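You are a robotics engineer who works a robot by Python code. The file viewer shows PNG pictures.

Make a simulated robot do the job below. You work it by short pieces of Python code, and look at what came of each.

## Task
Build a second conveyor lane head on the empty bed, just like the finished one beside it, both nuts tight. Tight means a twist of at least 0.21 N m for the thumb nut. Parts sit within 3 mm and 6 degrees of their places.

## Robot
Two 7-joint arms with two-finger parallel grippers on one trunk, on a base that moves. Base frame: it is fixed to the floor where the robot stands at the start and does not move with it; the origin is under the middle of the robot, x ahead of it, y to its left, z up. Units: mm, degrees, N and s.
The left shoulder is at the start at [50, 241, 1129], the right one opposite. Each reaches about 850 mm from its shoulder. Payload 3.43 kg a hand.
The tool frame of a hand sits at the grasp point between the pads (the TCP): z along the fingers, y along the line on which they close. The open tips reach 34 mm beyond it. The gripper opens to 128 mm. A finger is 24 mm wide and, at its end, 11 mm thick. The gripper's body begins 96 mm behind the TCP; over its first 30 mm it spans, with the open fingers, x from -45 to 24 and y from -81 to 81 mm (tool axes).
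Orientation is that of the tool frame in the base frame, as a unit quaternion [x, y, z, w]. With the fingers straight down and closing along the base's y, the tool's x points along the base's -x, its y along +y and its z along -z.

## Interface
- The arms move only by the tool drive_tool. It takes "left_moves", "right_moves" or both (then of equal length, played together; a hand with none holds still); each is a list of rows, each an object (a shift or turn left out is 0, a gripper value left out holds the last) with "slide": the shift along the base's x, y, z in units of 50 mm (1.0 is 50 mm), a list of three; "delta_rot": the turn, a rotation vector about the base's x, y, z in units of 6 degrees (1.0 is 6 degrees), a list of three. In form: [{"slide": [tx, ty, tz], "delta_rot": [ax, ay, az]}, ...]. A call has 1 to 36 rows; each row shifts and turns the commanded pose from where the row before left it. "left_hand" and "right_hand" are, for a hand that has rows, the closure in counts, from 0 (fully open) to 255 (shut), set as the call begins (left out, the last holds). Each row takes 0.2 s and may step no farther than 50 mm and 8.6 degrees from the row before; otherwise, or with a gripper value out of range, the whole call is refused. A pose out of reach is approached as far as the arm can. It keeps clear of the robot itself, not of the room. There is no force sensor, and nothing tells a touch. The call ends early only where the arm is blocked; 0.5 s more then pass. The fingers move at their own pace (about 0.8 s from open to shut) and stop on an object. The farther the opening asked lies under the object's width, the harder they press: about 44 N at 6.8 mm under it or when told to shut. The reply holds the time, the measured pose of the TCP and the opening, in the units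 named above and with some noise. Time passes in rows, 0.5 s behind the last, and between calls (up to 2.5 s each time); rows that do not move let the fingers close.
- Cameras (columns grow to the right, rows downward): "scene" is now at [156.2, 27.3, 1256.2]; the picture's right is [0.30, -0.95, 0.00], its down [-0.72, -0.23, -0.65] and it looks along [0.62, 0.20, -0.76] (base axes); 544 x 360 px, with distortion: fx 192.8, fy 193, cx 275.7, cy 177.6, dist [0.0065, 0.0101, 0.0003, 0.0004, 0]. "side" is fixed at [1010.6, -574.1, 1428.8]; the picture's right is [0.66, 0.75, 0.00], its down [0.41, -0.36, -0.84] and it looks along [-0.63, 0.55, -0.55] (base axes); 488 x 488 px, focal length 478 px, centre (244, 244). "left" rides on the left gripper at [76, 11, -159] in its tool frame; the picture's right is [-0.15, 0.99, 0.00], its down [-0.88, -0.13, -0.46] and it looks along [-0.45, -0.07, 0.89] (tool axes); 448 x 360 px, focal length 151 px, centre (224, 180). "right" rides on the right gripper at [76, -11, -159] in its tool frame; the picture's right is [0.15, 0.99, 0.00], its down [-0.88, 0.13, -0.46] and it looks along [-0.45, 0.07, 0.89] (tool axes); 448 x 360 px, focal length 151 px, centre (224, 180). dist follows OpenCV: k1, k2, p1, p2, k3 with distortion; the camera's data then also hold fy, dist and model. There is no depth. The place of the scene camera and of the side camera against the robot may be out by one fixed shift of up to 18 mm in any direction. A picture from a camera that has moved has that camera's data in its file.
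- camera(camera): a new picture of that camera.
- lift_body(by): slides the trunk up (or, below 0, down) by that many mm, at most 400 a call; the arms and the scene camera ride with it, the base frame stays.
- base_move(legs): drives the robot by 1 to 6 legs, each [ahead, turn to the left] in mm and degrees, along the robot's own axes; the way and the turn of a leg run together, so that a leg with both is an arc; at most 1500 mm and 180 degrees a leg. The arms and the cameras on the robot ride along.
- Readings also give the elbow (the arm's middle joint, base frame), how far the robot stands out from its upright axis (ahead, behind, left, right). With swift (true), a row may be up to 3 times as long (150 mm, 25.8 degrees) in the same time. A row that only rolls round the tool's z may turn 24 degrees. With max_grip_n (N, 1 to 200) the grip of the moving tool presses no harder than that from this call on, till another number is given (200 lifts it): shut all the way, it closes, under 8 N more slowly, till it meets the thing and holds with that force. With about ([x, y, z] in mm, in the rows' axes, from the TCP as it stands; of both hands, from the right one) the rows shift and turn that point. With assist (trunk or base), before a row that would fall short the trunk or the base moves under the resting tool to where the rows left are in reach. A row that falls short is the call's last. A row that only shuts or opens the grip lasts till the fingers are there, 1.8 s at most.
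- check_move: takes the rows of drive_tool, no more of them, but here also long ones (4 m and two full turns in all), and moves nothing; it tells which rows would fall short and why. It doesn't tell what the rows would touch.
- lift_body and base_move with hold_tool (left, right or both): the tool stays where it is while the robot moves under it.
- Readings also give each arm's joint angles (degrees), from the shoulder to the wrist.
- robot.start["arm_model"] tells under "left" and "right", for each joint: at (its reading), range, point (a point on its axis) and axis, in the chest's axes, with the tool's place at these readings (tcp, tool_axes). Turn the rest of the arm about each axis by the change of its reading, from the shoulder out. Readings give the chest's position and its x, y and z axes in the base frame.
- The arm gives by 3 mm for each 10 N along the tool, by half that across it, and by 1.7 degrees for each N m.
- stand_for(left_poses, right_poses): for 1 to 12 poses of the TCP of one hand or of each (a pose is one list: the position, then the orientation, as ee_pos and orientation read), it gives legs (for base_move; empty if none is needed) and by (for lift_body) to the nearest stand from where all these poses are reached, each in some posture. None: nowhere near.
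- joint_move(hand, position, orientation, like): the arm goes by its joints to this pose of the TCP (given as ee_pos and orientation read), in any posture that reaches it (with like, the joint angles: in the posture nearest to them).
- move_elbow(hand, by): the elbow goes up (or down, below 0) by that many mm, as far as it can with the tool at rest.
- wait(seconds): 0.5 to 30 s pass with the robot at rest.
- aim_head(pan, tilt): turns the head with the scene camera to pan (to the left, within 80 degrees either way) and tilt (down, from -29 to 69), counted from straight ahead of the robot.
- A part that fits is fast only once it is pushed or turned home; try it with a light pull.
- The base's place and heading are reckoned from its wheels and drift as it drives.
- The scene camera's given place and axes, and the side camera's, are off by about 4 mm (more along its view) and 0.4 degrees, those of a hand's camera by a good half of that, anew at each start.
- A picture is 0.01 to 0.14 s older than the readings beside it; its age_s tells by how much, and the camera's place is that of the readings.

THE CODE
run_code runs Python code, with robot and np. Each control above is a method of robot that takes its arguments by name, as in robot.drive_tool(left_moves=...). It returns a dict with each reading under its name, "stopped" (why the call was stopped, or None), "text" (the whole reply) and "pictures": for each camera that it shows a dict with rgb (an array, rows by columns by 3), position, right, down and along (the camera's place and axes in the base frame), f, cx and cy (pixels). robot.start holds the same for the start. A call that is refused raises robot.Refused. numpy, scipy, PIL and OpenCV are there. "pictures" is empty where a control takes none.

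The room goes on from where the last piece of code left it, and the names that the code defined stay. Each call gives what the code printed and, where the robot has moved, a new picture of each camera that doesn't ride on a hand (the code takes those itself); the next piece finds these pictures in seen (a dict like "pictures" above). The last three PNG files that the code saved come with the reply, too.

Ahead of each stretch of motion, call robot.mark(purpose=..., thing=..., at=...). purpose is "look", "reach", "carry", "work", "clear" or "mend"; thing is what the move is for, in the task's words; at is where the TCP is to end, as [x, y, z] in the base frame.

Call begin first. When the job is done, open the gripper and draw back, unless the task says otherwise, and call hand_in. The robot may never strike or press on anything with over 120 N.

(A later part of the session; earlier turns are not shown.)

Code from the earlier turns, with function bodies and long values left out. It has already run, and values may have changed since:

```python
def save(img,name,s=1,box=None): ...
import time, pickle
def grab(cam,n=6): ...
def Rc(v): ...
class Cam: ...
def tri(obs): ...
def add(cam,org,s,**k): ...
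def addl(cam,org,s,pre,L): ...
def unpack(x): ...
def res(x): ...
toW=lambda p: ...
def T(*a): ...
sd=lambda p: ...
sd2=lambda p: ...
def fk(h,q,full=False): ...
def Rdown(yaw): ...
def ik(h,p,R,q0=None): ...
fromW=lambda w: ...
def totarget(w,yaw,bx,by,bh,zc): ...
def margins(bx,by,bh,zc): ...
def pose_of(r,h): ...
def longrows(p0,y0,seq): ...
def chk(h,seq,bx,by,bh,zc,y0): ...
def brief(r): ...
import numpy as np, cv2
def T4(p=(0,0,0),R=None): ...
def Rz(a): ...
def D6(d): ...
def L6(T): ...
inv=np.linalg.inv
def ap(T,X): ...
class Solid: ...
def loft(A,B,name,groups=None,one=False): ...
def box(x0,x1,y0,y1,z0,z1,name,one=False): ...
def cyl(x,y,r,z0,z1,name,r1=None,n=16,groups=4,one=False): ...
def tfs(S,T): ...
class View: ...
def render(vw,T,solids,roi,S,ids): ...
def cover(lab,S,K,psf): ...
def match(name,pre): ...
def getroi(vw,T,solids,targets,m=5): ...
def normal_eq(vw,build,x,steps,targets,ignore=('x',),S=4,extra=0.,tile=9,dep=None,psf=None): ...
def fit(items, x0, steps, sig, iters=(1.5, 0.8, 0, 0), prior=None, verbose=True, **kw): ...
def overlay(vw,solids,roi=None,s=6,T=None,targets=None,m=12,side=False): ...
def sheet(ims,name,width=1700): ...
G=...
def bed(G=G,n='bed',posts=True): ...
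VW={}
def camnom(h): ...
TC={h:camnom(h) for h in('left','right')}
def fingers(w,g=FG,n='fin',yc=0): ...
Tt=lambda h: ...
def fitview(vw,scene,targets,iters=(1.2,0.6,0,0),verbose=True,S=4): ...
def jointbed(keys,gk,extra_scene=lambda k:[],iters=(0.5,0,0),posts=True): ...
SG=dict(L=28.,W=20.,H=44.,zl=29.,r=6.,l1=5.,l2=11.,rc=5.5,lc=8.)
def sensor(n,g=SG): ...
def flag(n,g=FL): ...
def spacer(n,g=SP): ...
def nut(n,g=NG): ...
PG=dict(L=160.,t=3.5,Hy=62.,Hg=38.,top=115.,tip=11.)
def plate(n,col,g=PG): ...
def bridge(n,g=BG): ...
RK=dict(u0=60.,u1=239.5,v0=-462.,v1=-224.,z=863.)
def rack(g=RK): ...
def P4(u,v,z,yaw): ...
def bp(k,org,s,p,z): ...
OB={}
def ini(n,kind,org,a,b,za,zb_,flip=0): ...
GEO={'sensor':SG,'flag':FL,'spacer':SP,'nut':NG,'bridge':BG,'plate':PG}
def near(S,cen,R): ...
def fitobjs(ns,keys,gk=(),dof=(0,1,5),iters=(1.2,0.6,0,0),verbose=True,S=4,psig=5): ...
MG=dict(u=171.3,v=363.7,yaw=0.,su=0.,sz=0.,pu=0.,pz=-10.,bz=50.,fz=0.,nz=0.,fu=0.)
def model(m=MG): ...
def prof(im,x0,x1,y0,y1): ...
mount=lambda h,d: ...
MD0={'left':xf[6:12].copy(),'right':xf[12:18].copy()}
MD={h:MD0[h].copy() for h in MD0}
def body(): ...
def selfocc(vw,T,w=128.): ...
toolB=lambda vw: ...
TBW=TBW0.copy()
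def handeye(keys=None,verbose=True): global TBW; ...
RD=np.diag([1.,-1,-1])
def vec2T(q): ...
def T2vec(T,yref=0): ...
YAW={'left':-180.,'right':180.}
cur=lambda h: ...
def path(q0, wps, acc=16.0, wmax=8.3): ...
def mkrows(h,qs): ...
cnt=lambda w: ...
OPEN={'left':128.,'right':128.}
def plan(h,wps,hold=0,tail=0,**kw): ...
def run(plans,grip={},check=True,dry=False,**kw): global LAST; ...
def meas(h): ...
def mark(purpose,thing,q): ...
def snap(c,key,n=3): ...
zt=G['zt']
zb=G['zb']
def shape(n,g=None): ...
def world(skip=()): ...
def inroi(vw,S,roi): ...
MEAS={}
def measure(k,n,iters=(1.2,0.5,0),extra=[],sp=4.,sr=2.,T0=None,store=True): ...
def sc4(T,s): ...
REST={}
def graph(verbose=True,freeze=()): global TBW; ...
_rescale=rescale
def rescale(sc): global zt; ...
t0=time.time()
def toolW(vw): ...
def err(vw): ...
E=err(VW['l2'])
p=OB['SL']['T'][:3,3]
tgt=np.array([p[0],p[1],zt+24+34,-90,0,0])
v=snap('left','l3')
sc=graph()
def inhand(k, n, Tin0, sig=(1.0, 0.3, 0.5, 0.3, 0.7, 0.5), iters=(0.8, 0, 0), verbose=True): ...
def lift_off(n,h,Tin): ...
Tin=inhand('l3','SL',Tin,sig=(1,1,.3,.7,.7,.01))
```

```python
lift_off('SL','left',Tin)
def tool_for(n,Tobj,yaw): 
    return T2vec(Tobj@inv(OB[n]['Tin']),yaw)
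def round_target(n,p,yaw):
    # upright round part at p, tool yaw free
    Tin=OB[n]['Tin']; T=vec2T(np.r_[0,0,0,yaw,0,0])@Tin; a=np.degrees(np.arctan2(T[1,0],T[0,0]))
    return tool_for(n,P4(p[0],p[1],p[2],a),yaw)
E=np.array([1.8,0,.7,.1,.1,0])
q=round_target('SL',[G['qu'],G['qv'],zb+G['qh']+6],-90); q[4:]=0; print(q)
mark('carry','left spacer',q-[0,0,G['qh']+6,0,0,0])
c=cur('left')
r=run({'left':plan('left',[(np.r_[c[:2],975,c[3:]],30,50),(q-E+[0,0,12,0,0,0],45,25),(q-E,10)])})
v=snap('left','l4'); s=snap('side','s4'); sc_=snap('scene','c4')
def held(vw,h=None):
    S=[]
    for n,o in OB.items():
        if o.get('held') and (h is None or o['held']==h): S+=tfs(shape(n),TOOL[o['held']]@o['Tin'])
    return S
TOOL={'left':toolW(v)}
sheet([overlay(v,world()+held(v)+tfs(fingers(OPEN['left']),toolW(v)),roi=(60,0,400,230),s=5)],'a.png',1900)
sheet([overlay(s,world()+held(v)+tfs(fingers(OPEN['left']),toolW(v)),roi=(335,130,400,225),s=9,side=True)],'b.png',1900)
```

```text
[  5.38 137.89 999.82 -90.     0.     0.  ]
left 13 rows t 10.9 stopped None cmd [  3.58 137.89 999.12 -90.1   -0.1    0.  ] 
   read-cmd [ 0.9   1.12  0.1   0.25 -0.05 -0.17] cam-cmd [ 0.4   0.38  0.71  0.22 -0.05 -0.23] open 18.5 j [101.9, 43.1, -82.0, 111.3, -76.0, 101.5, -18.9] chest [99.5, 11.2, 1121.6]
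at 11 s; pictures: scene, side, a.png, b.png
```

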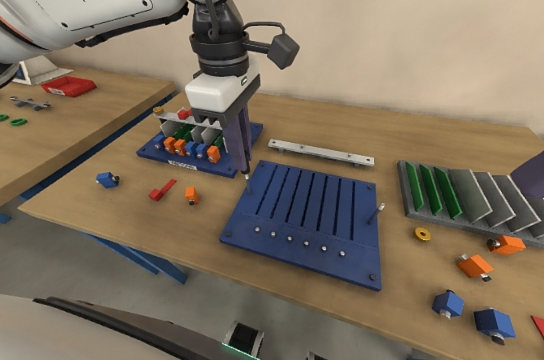

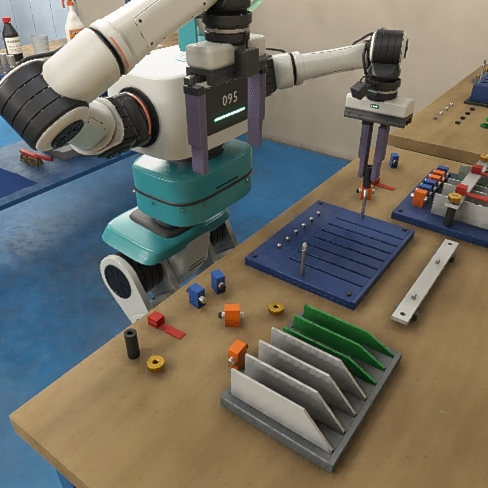

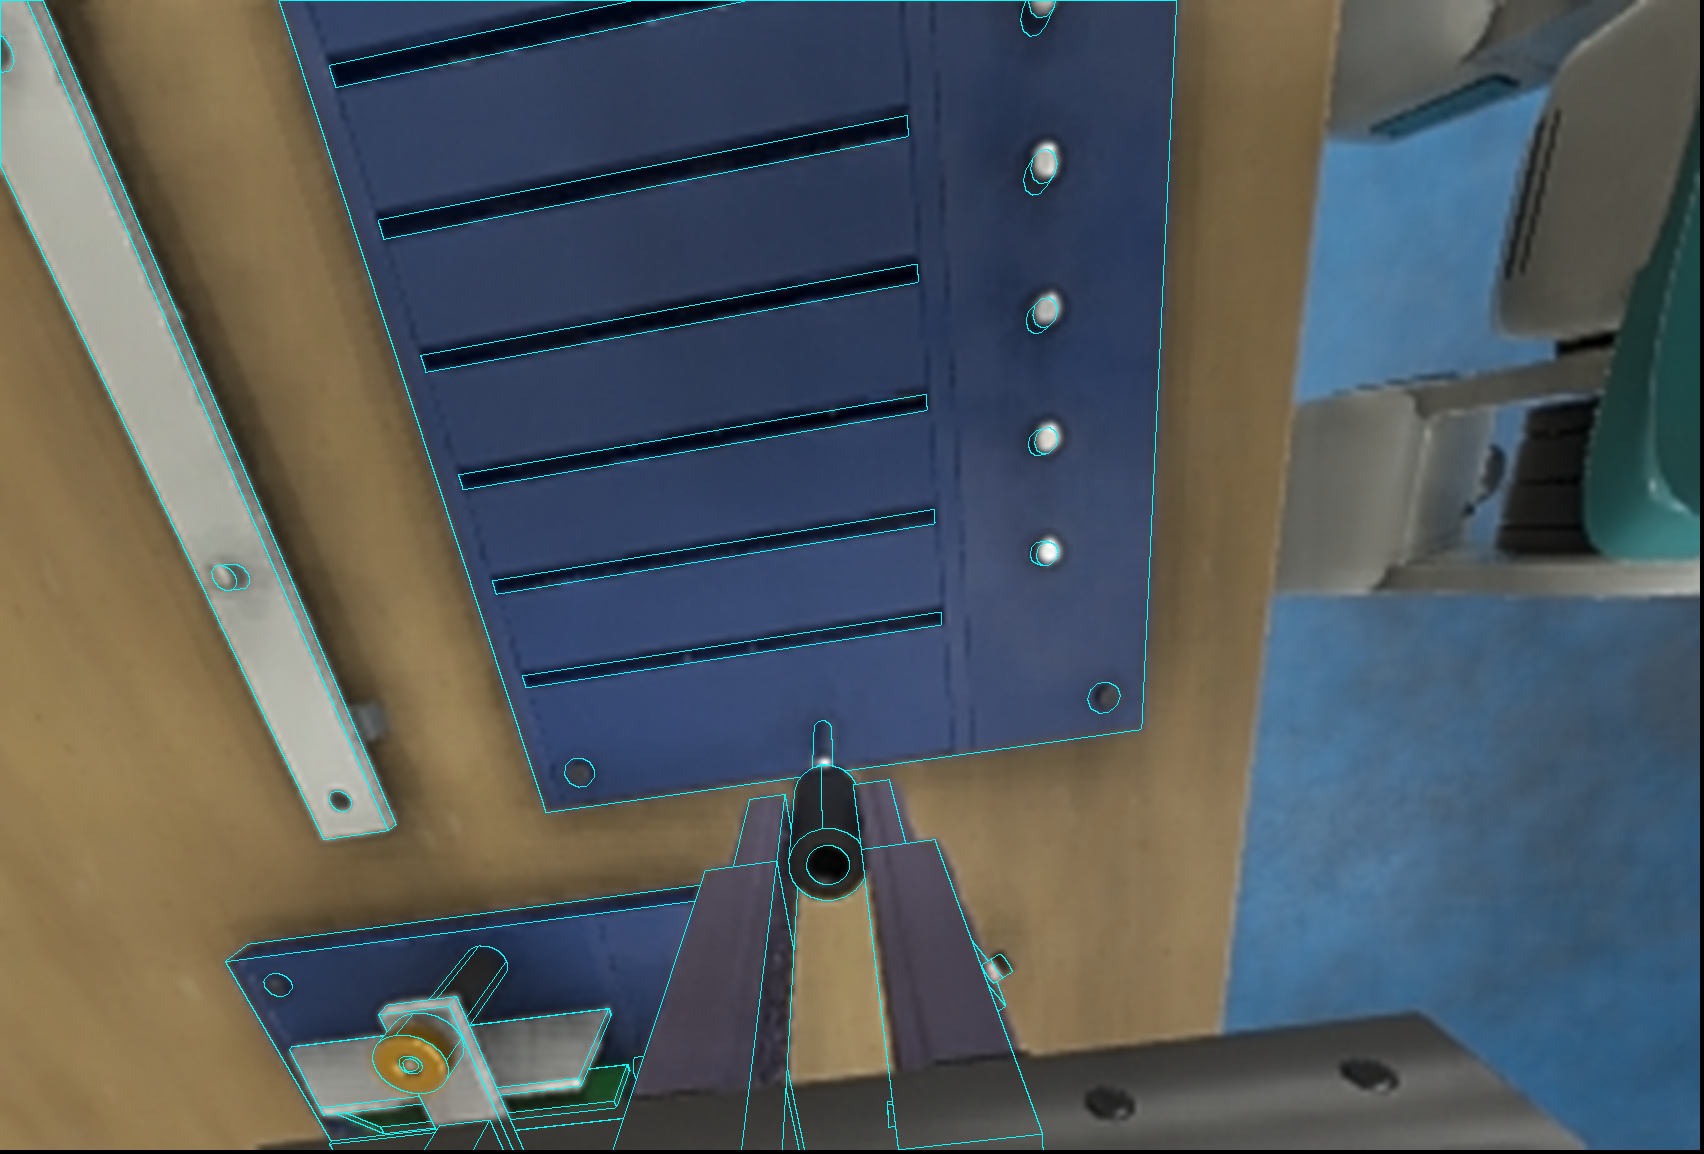

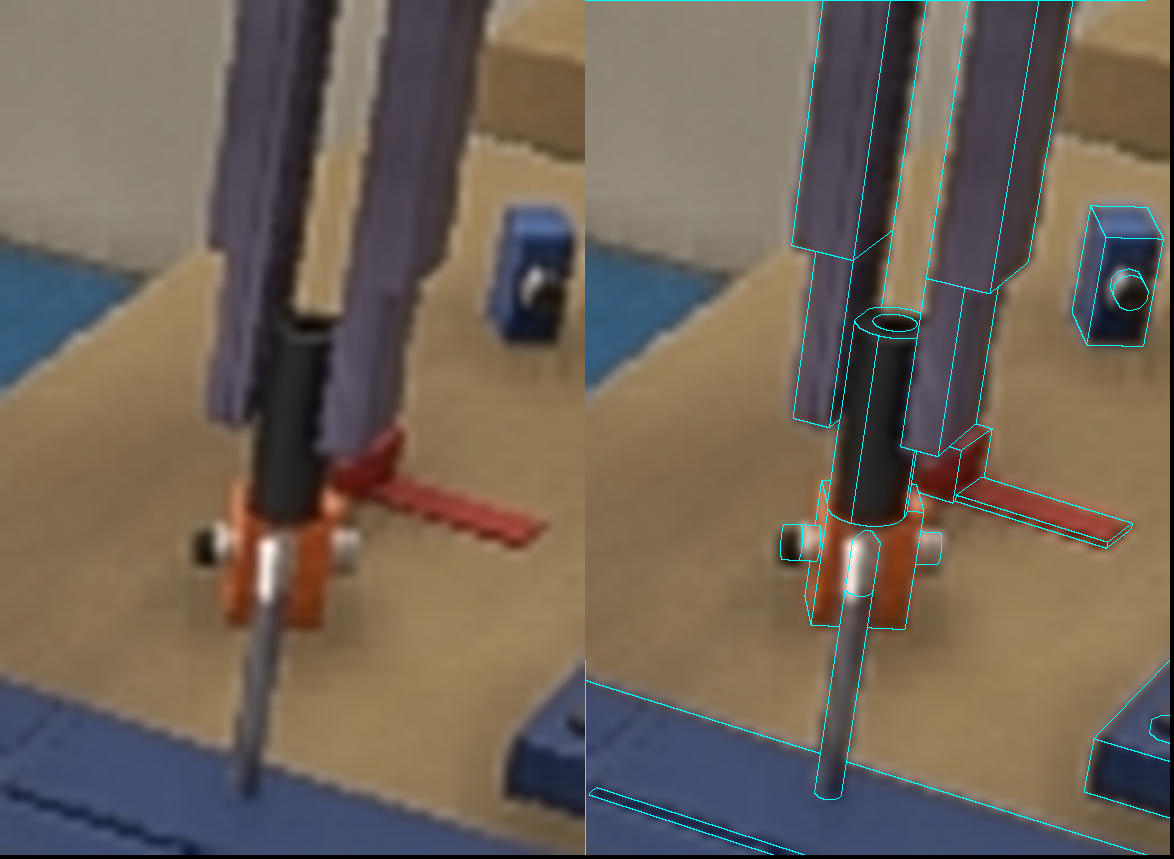

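```python
def bedrest(k): return [s for s in world(skip=('bed','mod'))]+(held(VW[k]) if k=='l4' else [])
def jointbed(keys,gk,rest,iters=(0,0),fixviews=False):
    n=len(gk); A=T4([0,0,G['zb']]); T0={k:VW[k].T.copy() for k in keys}; items=[]
    for i,k in enumerate(keys):
        R_=inroi(VW[k],rest(k),getroi(VW[k],VW[k].T,shape('bed'),('bed_',)))
        def build(x,i=i,k=k,R_=R_):
            g=dict(G); g.update({a:G[a]+x[j] for j,a in enumerate(gk)})
            T=A@D6(x[n+6*i:n+6*i+6])@inv(A)@T0[k]; return T,bed(g,'bed_')+R_+selfocc(VW[k],T)
        items.append((VW[k],build,('bed_',),list(range(n))+list(range(n+6*i,n+6*i+6))))
    x,cov=fit(items,np.zeros(n+6*len(keys)),[.4]*n+[.4,.4,.6,.2,.2,.15]*len(keys),[2]*n+[1,1,1,.1,.1,.2]*len(keys),iters=iters,verbose=False,S=4)
    print({a:(round(float(G[a]+x[j]),2),round(float(np.sqrt(cov[j,j])),2)) for j,a in enumerate(gk)}); print(x[n:].reshape(-1,6))
    return {a:float(G[a]+x[j]) for j,a in enumerate(gk)}
t0=time.time()
g1=jointbed(['l4'],['sw','pr','ph','pu','s0','s1','hw','sr'],bedrest)
g2=jointbed(['l4','side0','scene1','left1'],['zt','u0','u1','hw','sv','sr','pu','pr','ph','s0','s1','sw','qu','qv','qr','qh'],bedrest); print(time.time()-t0)
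save(VW['l4'].v['rgb'],'a.png',14,(215,15,290,95))
```

```text
{'sw': (5.09, 0.04), 'pr': (3.95, 0.04), 'ph': (11.56, 0.21), 'pu': (-82.19, 0.1), 's0': (-45.64, 0.16), 's1': (116.2, 0.15), 'hw': (155.81, 0.16), 'sr': (5.13, 0.49)}
[[ 0.08  0.55  0.19 -0.03 -0.14 -0.04]]
{'zt': (845.53, 0.08), 'u0': (-120.52, 0.15), 'u1': (124.51, 0.15), 'hw': (155.4, 0.05), 'sv': (139.97, 0.18), 'sr': (5.73, 0.16), 'pu': (-81.69, 0.14), 'pr': (3.83, 0.03), 'ph': (11.53, 0.07), 's0': (-45.15, 0.17), 's1': (116.32, 0.18), 'sw': (4.88, 0.03), 'qu': (4.87, 0.15), 'qv': (137.04, 0.06), 'qr': (3.63, 0.04), 'qh': (74.8, 0.17)}
[[ 0.42  0.52  0.12 -0.1  -0.08 -0.04]
 [ 0.31 -0.18 -0.    0.   -0.03  0.02]
 [-0.37  0.01  0.25  0.06  0.04  0.02]
 [-0.01  0.11  0.06 -0.07  0.04 -0.04]]
26.177239179611206
at 11 s; pictures: a.png
```

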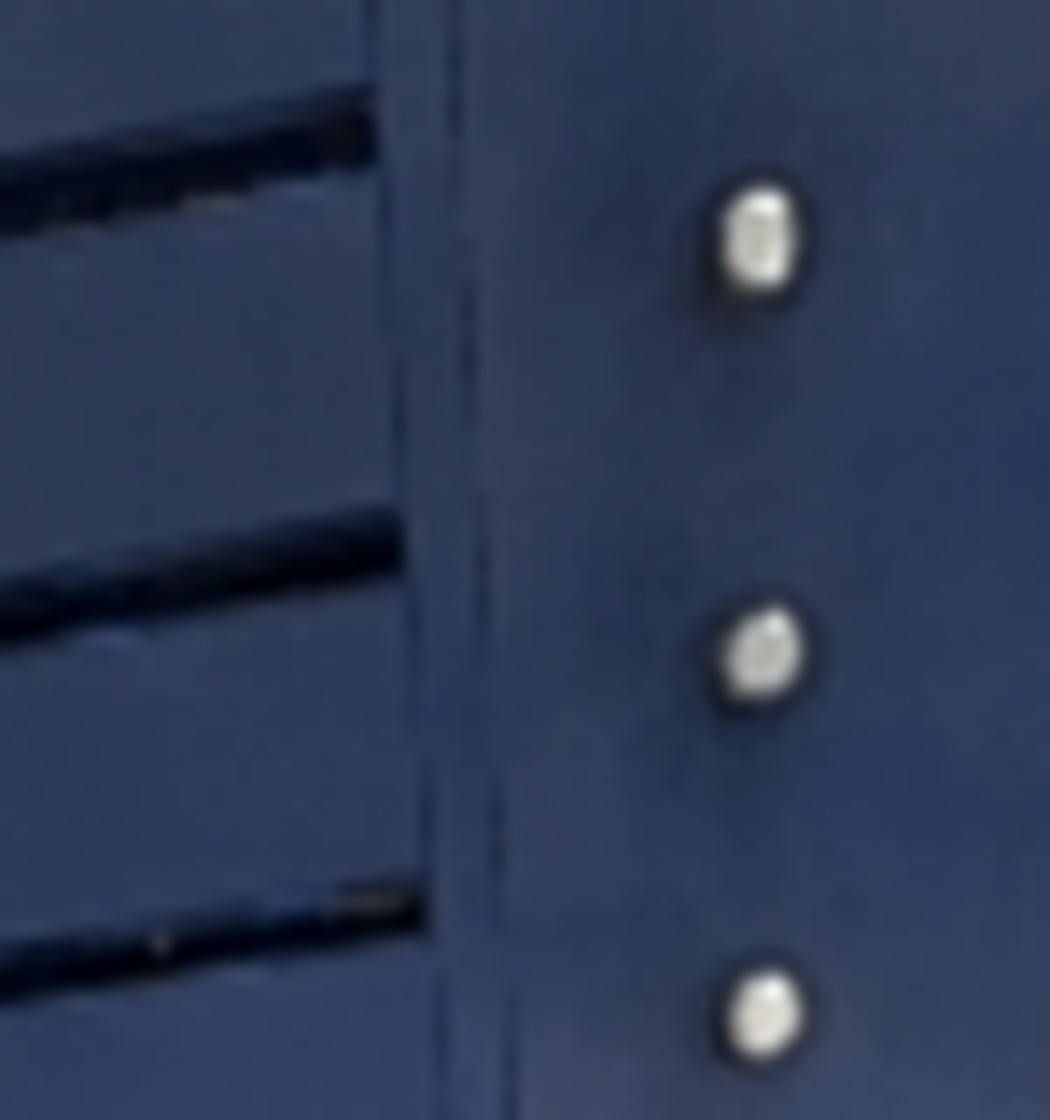

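```python
G.update({k:g2[k] for k in ('u0','u1','hw','sv','qu','qv','qh','s1')}); G.update(sw=5.1,pr=3.95,ph=11.6,pu=-81.8,s0=-45.3,sr=5.5,qr=3.8)
for n in ('bed','BR','mod'): M=measure('l4',n,iters=(.5,0),extra=held(v)); print(n,M['x'],M['e'],M['m'])
for k in ('side0','scene0','scene1','left0','left1','right1'): measure(k,'bed',iters=(),extra=[])
sc=graph()
v=VW['l4']; Tin=inhand('l4','SL',OB['SL']['Tin'],sig=(1,1,.3,.5,.5,.01)); OB['SL']['Tin']=Tin
To=toolW(v)@Tin; print('spacer now',L6(To),'post',G['qu'],G['qv'],'err',err(v))
```

```text
bed [-0.35 -0.57  0.    0.03  0.08  0.06] 2.575817835093673 7572
BR [-0.39 -0.06  0.46 -0.01 -0.04  0.03] 4.781410333762798 2762
mod [ 0.47  0.07 -0.27 -0.1  -0.01 -0.15] 3.1729043332974785 1912
outliers []
arm res {'l2': [-0.13, 0.27, 0.16, -0.02, 0.01, 0.02], 'l3': [-0.03, -0.23, -0.13, 0.06, 0.0, -0.02], 'l4': [0.11, 0.06, -0.11, 0.01, 0.01, 0.0], 'left1': [-0.02, -0.13, 0.03, -0.03, 0.01, 0.0], 'right1': [-0.08, 0.08, 0.05, 0.01, -0.01, 0.02]}
TBW [483.98 124.44 866.01   0.04  -0.06  12.74] [0.39 0.35 0.7  0.04 0.06 0.07] 
mounts {'left': array([ 0.99, -1.57, -0.76, -0.03,  0.03,  0.07]), 'right': array([ 0.46,  1.46, -0.1 ,  0.22,  0.15,  0.33])} [0.38 0.29 0.57 0.06 0.06 0.07 0.6  0.36 0.57 0.1  0.08 0.09] scale ppt 0.2 1.1
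 fit [ 0.31 -0.03  0.   -0.09 -0.09  0.  ] sd [0.1  0.13 0.26 0.17 0.23 0.01] last 0.13 [(3.4, 513)]
 in hand SL [ 1.18  0.33 57.64] rot [-0.21 -0.37 90.42]
spacer now [  3.97 137.35 942.21  -0.51  -0.32   0.56] post 4.86941251201736 137.04413240594238 err [ 0.46  0.48  0.55  0.22 -0.05 -0.23]
at 11 s; pictures: none, as the robot has not moved
```

```python
def goal(n,Ttarget,vw):
    # command that brings the held part to Ttarget, given what this picture shows
    h=vw.name; return T2vec(Ttarget@inv(OB[n]['Tin']),YAW[h])-err(vw)
def upright(n,p,vw):
    T=toolW(vw)@OB[n]['Tin']; return P4(p[0],p[1],p[2],np.degrees(np.arctan2(T[1,0],T[0,0])))
q=goal('SL',upright('SL',[G['qu'],G['qv'],zb],v),v); print(q); qS=q
up=lambda q,d:np.array(q)+[0,0,d,0,0,0]
r=run({'left':plan('left',[(up(q,G['qh']+2),4,2),(up(q,G['qh']-14),5)])})
v=snap('left','l5'); TOOL['left']=toolW(v); Tin=inhand('l5','SL',OB['SL']['Tin'],sig=(1,1,1,1,1,.01)); print(L6(toolW(v)@Tin))
```

```text
[  4.84 137.37 918.6  -90.08   0.42   0.33]
left 5 rows t 12.3 stopped None cmd [  4.84 137.37 979.4  -90.08   0.42   0.33] 
   read-cmd [ 0.95  1.33 -0.8   0.16  0.01 -0.48] cam-cmd [ 0.84  0.77 -0.95  0.22 -0.2  -0.35] open 18.5 j [99.9, 43.1, -83.3, 112.2, -78.3, 99.9, -18.7] chest [99.5, 11.2, 1121.6]
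 fit [ 0.11 -0.09  0.27  0.17 -0.3   0.  ] sd [0.11 0.3  0.63 0.45 0.29 0.01] last 0.24 [(3.3, 509)]
 in hand SL [ 1.19  0.09 57.37] rot [ 0.16 -0.47 90.42]
[  5.61 137.17 921.08   0.02  -0.43   0.56]
at 12 s; pictures: scene, side
```

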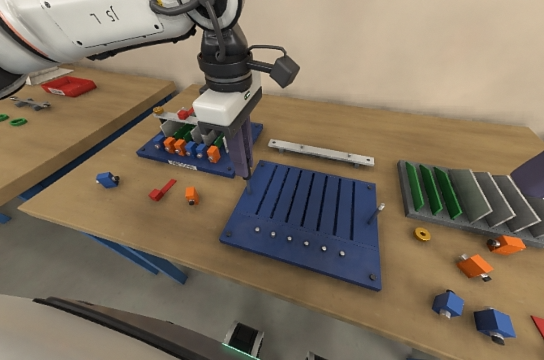

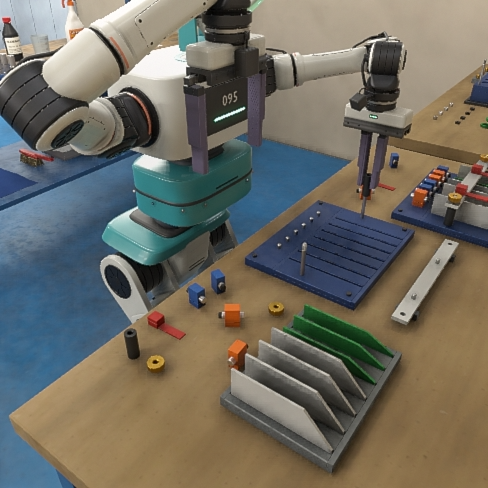

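```python
q=qS+[-.4,-.1,0,0,0,0]
r=run({'left':plan('left',[(up(q,6),14,3),(up(q,-.8),4)])})
v=snap('left','l6'); TOOL['left']=toolW(v); M=measure('l6','bed',iters=(.5,0),extra=held(v)); print(M['x']); graph(False)
Tin=inhand('l6','SL',OB['SL']['Tin'],sig=(1,1,1,1,1,.01)); print(L6(toolW(v)@Tin))
sheet([overlay(v,world()+held(v)+tfs(fingers(OPEN['left']),toolW(v)),roi=(160,110,290,220),s=7,side=True)],'a.png',1900)
```

```text
left 6 rows t 13.8 stopped None cmd [  4.44 137.27 917.8  -90.08   0.42   0.33] 
   read-cmd [ 0.19  1.12  2.5   0.09 -0.04 -0.22] cam-cmd [ 1.88  0.73  3.34  0.19 -0.2  -0.27] open 18.5 j [92.7, 44.2, -87.2, 114.8, -86.3, 93.7, -18.5] chest [97.6, 11.1, 1130.0]
[ 1.18 -0.05 -0.23  0.14 -0.09  0.09]
TBW [484.42 124.74 865.82   0.06  -0.09  12.81] [0.34 0.32 0.67 0.04 0.06 0.06] 
mounts {'left': array([ 0.7 , -1.43, -0.82, -0.01,  0.05,  0.03]), 'right': array([ 0.25,  1.4 , -0.04,  0.17,  0.16,  0.28])} [0.34 0.28 0.57 0.06 0.06 0.06 0.6  0.36 0.57 0.1  0.08 0.09] scale ppt 0.7 1.0
 fit [-0.2   0.52 -0.59 -0.4   0.01 -0.  ] sd [0.21 0.37 0.76 0.54 0.52 0.01] last 0.56 [(3.1, 500)]
 in hand SL [ 0.84  0.53 58.23] rot [-0.53 -0.68 90.42]
[  4.84 137.13 862.91  -0.62   0.03   0.38]
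at 14 s; pictures: scene, side, a.png
```

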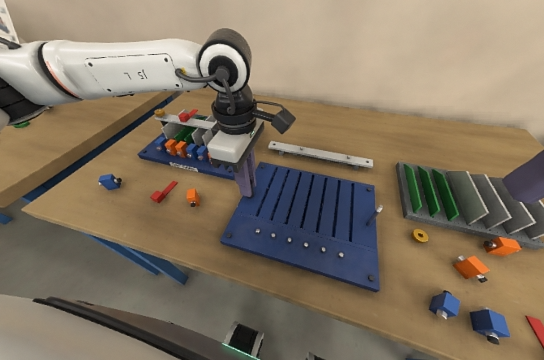

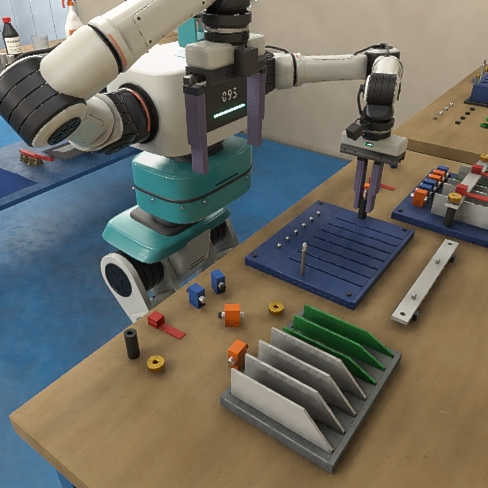

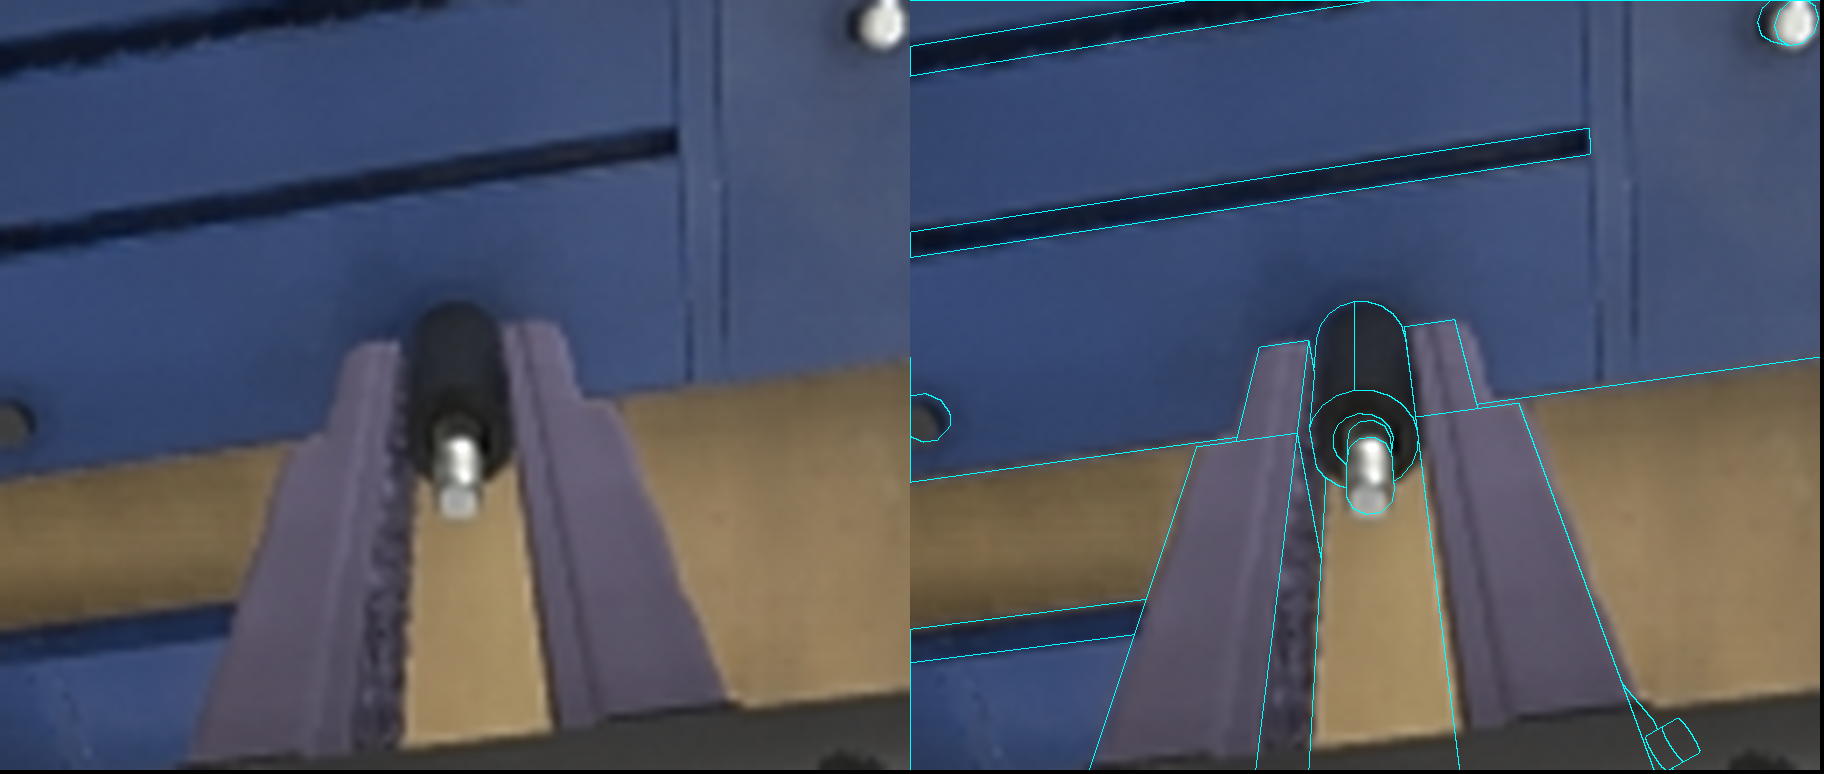

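```python
def put(n,T): o=OB[n]; o['held']=None; o['T']=T.copy()
put('SL',P4(G['qu'],G['qv'],zb,0))
yawof=lambda T:np.degrees(np.arctan2(T[1,0],T[0,0]))
c=cur('left'); p=OB['B3']['T'][:3,3]; yw=yawof(OB['B3']['T'])
E=np.array([1.2,0,.5,.2,0,0]); q=np.array([p[0],p[1],zt+37+10+34,yw,0,0])-E
mark('clear','left spacer',np.r_[c[:2],985])
r=run({'left':plan('left',[(np.r_[c[:2],980,c[3:]],30)],hold=2)},grip={'left':34}) if False else None
qs=plan('left',[(np.r_[c[:2],1005,c[3:]],32,25),(up(q,35),46,30),(q,18)],hold=2); print(np.array(qs)[:,:4])
mark('reach','blue sensor',up(q,-33))
r=run({'left':qs},grip={'left':34})
v=snap('left','l7'); s=snap('side','s7')
sheet([overlay(v,world()+tfs(fingers(OPEN['left']),toolW(v)),roi=(160,110,290,220),s=7,side=True),overlay(s,world(),roi=(335,140,400,225),s=9,side=True)],'a.png',1900)
```

```text
[[   4.12  137.09  917.96  -90.15]
 [   4.12  137.09  917.96  -90.15]
 [   4.12  137.09  925.36  -90.15]
 [   4.12  137.09  947.58  -90.15]
 [   4.12  137.09  978.33  -90.15]
 [   0.68  156.17 1002.41  -88.46]
 [  -7.07  199.24  997.41  -84.65]
 [ -14.86  242.49  992.12  -80.83]
 [ -22.64  285.74  986.84  -77.01]
 [ -30.43  328.99  981.56  -73.18]
 [ -38.21  372.24  976.27  -69.36]
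 [ -46.    415.48  970.99  -65.54]
 [ -53.78  458.68  965.71  -61.72]
 [ -59.61  491.12  953.94  -58.85]
 [ -60.83  497.87  933.32  -58.26]
 [ -60.84  497.92  925.92  -58.25]]
left 16 rows t 17.8 stopped None cmd [-60.84 497.92 925.92 -58.25   0.     0.  ] 
   read-cmd [ 1.24 -0.38 -1.16 -0.1  -0.02 -0.07] cam-cmd [ 0.81  0.06 -0.59 -0.15 -0.07 -0.1 ] open 34.6 j [89.7, 96.3, -82.5, 104.7, -88.2, 96.8, -49.1] chest [98.8, 11.7, 1126.6]
at 18 s; pictures: scene, side, a.png
```

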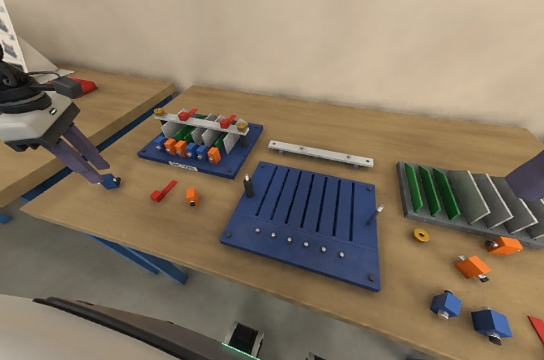

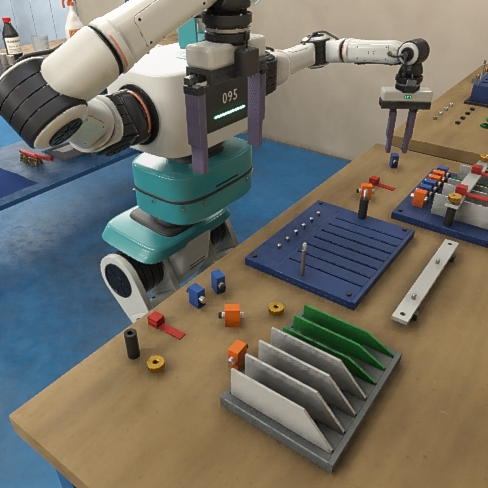

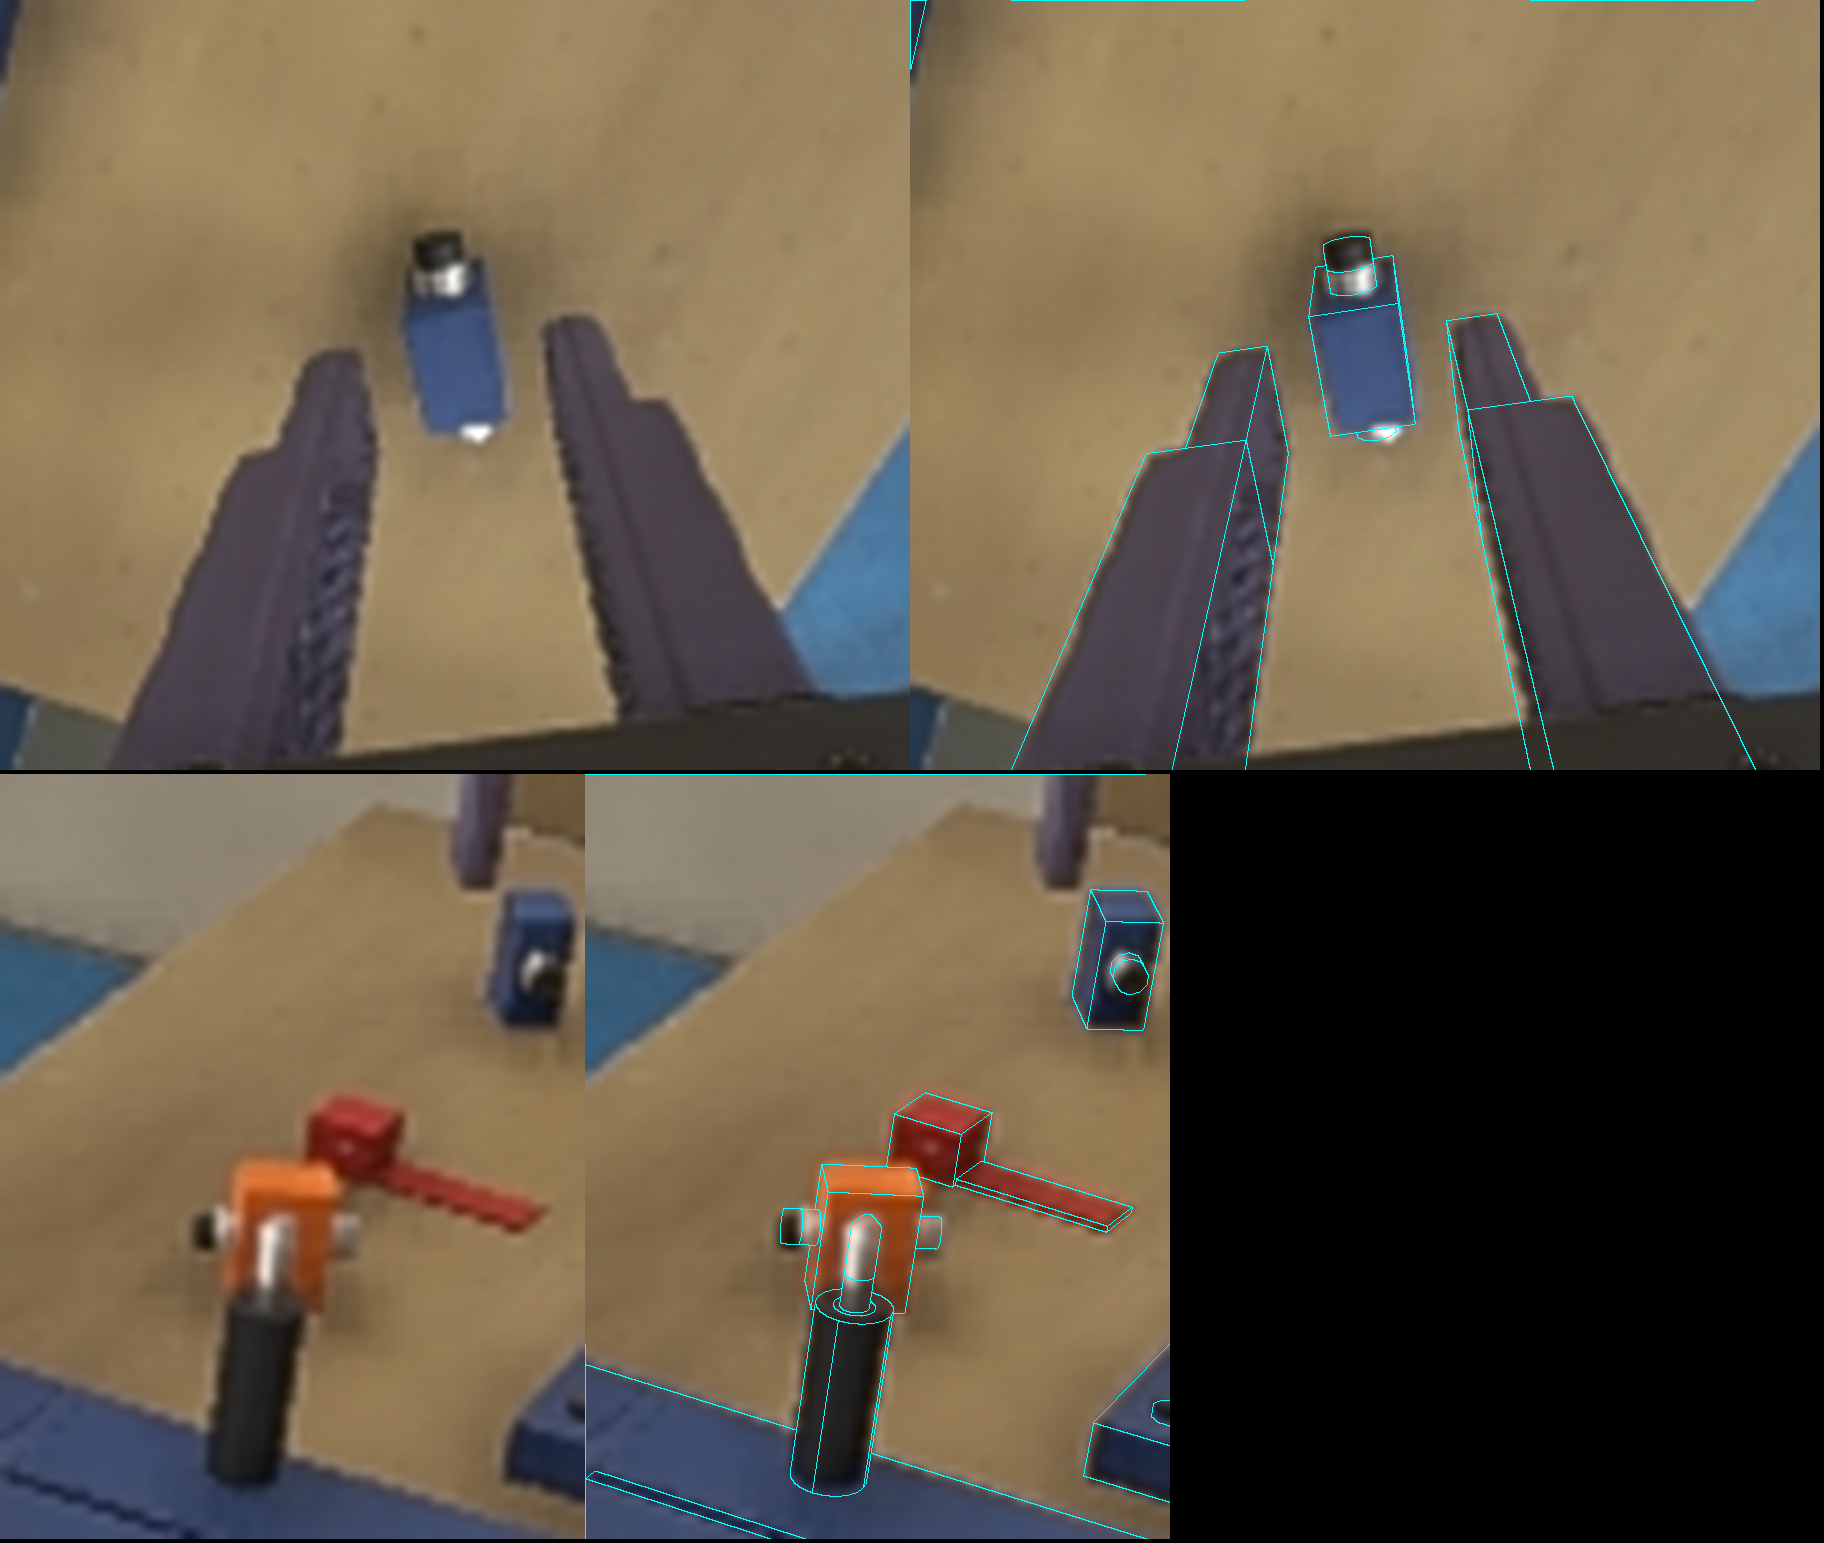

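```python
c7=snap('scene','c7')
for n in ('bed','mod','O3','FL','BR'): measure('c7',n,iters=(.6,0))
for n in ('B3','FL','mod'): M=measure('l7',n,iters=(.6,0)); print(n,None if M is None else (M['x'],M['e'],M['m']))
graph()
Tk=OB['SL']['T'].copy(); fitobjs(['SL'],['s7','c7'],dof=(0,1,2),iters=(.5,0,0)); OB['SL']['T']=Tk
g0=dict(SG); Tk=OB['B3']['T'].copy()
fitobjs(['B3'],['l7','l3','l2','side0','scene0','scene1'],gk=['L','W','H','zl','r','l1','l2','rc','lc'],iters=(.4,0,0))
sheet([overlay(c7,world(),targets=('SL_',),s=14,side=True,m=6)],'a.png')
```

```text
B3 (array([ 0.86, -0.9 ,  1.09, -0.45, -1.92,  1.74]), np.float64(4.06464015288725), 470)
FL (array([-0.57,  0.01,  1.23,  0.68,  0.77, -0.6 ]), np.float64(2.8991924046176853), 1068)
mod (array([-0.77, -0.41, -0.06, -0.07, -0.01,  0.1 ]), np.float64(4.133779482650436), 8316)
outliers []
arm res {'l2': [-0.27, 0.22, 0.1, -0.02, 0.0, 0.03], 'l3': [-0.21, -0.27, -0.22, 0.06, -0.0, -0.02], 'l4': [0.09, 0.3, -0.15, -0.02, 0.02, 0.04], 'l6': [0.03, -0.6, 0.04, 0.06, -0.06, -0.09], 'l7': [0.16, 0.39, 0.18, -0.05, 0.0, 0.0], 'left1': [0.15, -0.11, 0.01, -0.03, 0.05, 0.04], 'right1': [-0.04, 0.09, 0.03, 0.01, -0.01, 0.03]}
TBW [484.45 124.55 866.06   0.04  -0.09  12.8 ] [0.33 0.31 0.65 0.04 0.06 0.06] 
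mounts {'left': array([ 0.88, -1.48, -0.82, -0.  ,  0.03,  0.03]), 'right': array([ 0.23,  1.43, -0.04,  0.16,  0.16,  0.27])} [0.32 0.26 0.56 0.05 0.05 0.06 0.6  0.36 0.57 0.1  0.08 0.09] scale ppt 0.0 0.9
SL [  4.45 137.22 862.73   0.     0.     0.  ] moved [-0.41  0.17  1.23] sd [0.11 0.16 0.37]
B3 [-59.89 497.84 845.43  -0.    -0.   -56.65] moved [-0.05 -0.12  0.99] sd [0.07 0.07 0.22]
{'L': (25.79, 0.12), 'W': (17.73, 0.13), 'H': (37.12, 0.16), 'zl': (21.07, 0.13), 'r': (4.84, 0.09), 'l1': (4.93, 0.15), 'l2': (10.25, 0.15), 'rc': (2.79, 0.16), 'lc': (8.17, 0.22)}
at 18 s; pictures: a.png
```

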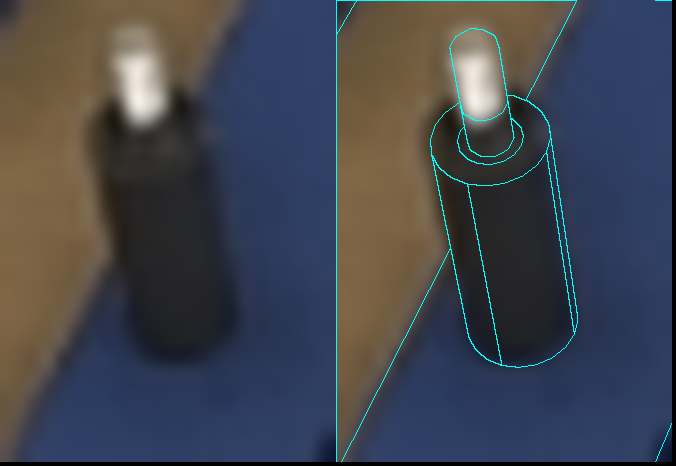

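```python
SG.update(rc=4.5,lc=7.4,r=5.0,L=26.,W=17.9,H=37.); ZS=862.8; OB['SL']['T'][2,3]=ZS
def grasp(h,n,vw,dz,yawoff=0,force=30,off=(0,0),sp=14):
    T=OB[n]['T']; yw=yawof(T)+yawoff; yw=YAW[h]+(yw-YAW[h]+180)%360-180 if OB[n]['kind'] not in('nut','spacer') else T2vec(toolW(vw),YAW[h])[3]
    p=ap(T,[off[0],off[1],0]); tgt=np.array([p[0],p[1],T[2,3]+dz+34,yw,0,0]); E=err(vw); print('err',E)
    r=run({h:plan(h,[(tgt-E,sp)])})
    if r is None or r['stopped']: return None
    return run({h:plan(h,[],hold=1)},grip={h:0},max_grip_n=force)
r=grasp('left','B3',VW['l7'],14)
v=snap('left','l8')
for n in ('FL','mod'): measure('l8',n,iters=(.6,0))
graph(False)
Tin=inv(toolW(v))@OB['B3']['T']; print(Tin[:3,3]); Tin=inhand('l8','B3',Tin,sig=(1,1,.3,.5,.7,2))
sheet([overlay(v,world(skip=('B3',))+tfs(shape('B3'),toolW(v)@Tin)+tfs(fingers(OPEN['left']),toolW(v)),roi=(190,125,260,200),s=12,side=True)],'a.png',1900)
```

```text
err [ 1.06  0.39 -0.42 -0.15 -0.04 -0.14]
left 4 rows t 19.0 stopped None cmd [-60.95 497.45 893.85 -56.5    0.04   0.14] 
   read-cmd [ 1.23  0.56 -0.87  0.01  0.09 -0.02] cam-cmd [ 1.8   0.49 -0.44  0.01  0.04 -0.05] open 34.6 j [86.4, 96.7, -85.4, 105.2, -89.4, 90.9, -47.3] chest [98.8, 11.7, 1126.6]
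left 1 rows t 21.3 stopped None cmd [-60.95 497.45 893.85 -56.5    0.04   0.14] 
   read-cmd [ 1.04  0.6  -1.07  0.01  0.09 -0.02] cam-cmd [ 1.69  0.55 -0.59  0.01  0.06 -0.01] open 16.6 j [86.3, 96.7, -85.4, 105.2, -89.4, 90.9, -47.3] chest [98.8, 11.6, 1126.6]
TBW [484.52 124.59 865.97   0.04  -0.1   12.79] [0.32 0.3  0.64 0.04 0.06 0.05] 
mounts {'left': array([ 0.78, -1.49, -0.79, -0.01,  0.02,  0.03]), 'right': array([ 0.26,  1.43, -0.06,  0.16,  0.15,  0.29])} [0.3  0.26 0.56 0.05 0.05 0.06 0.59 0.36 0.56 0.1  0.08 0.09] scale ppt 0.3 0.9
[ 0.27 -0.16 47.87]
 fit [ 0.16 -0.79  0.11  0.03 -0.17  1.23] sd [0.15 0.15 0.27 0.46 0.39 0.49] last 0.26 [(4.2, 536)]
 in hand B3 [ 0.46  0.66 47.76] rot [ 0.05 -0.36  0.01]
at 21 s; pictures: scene, side, a.png
```

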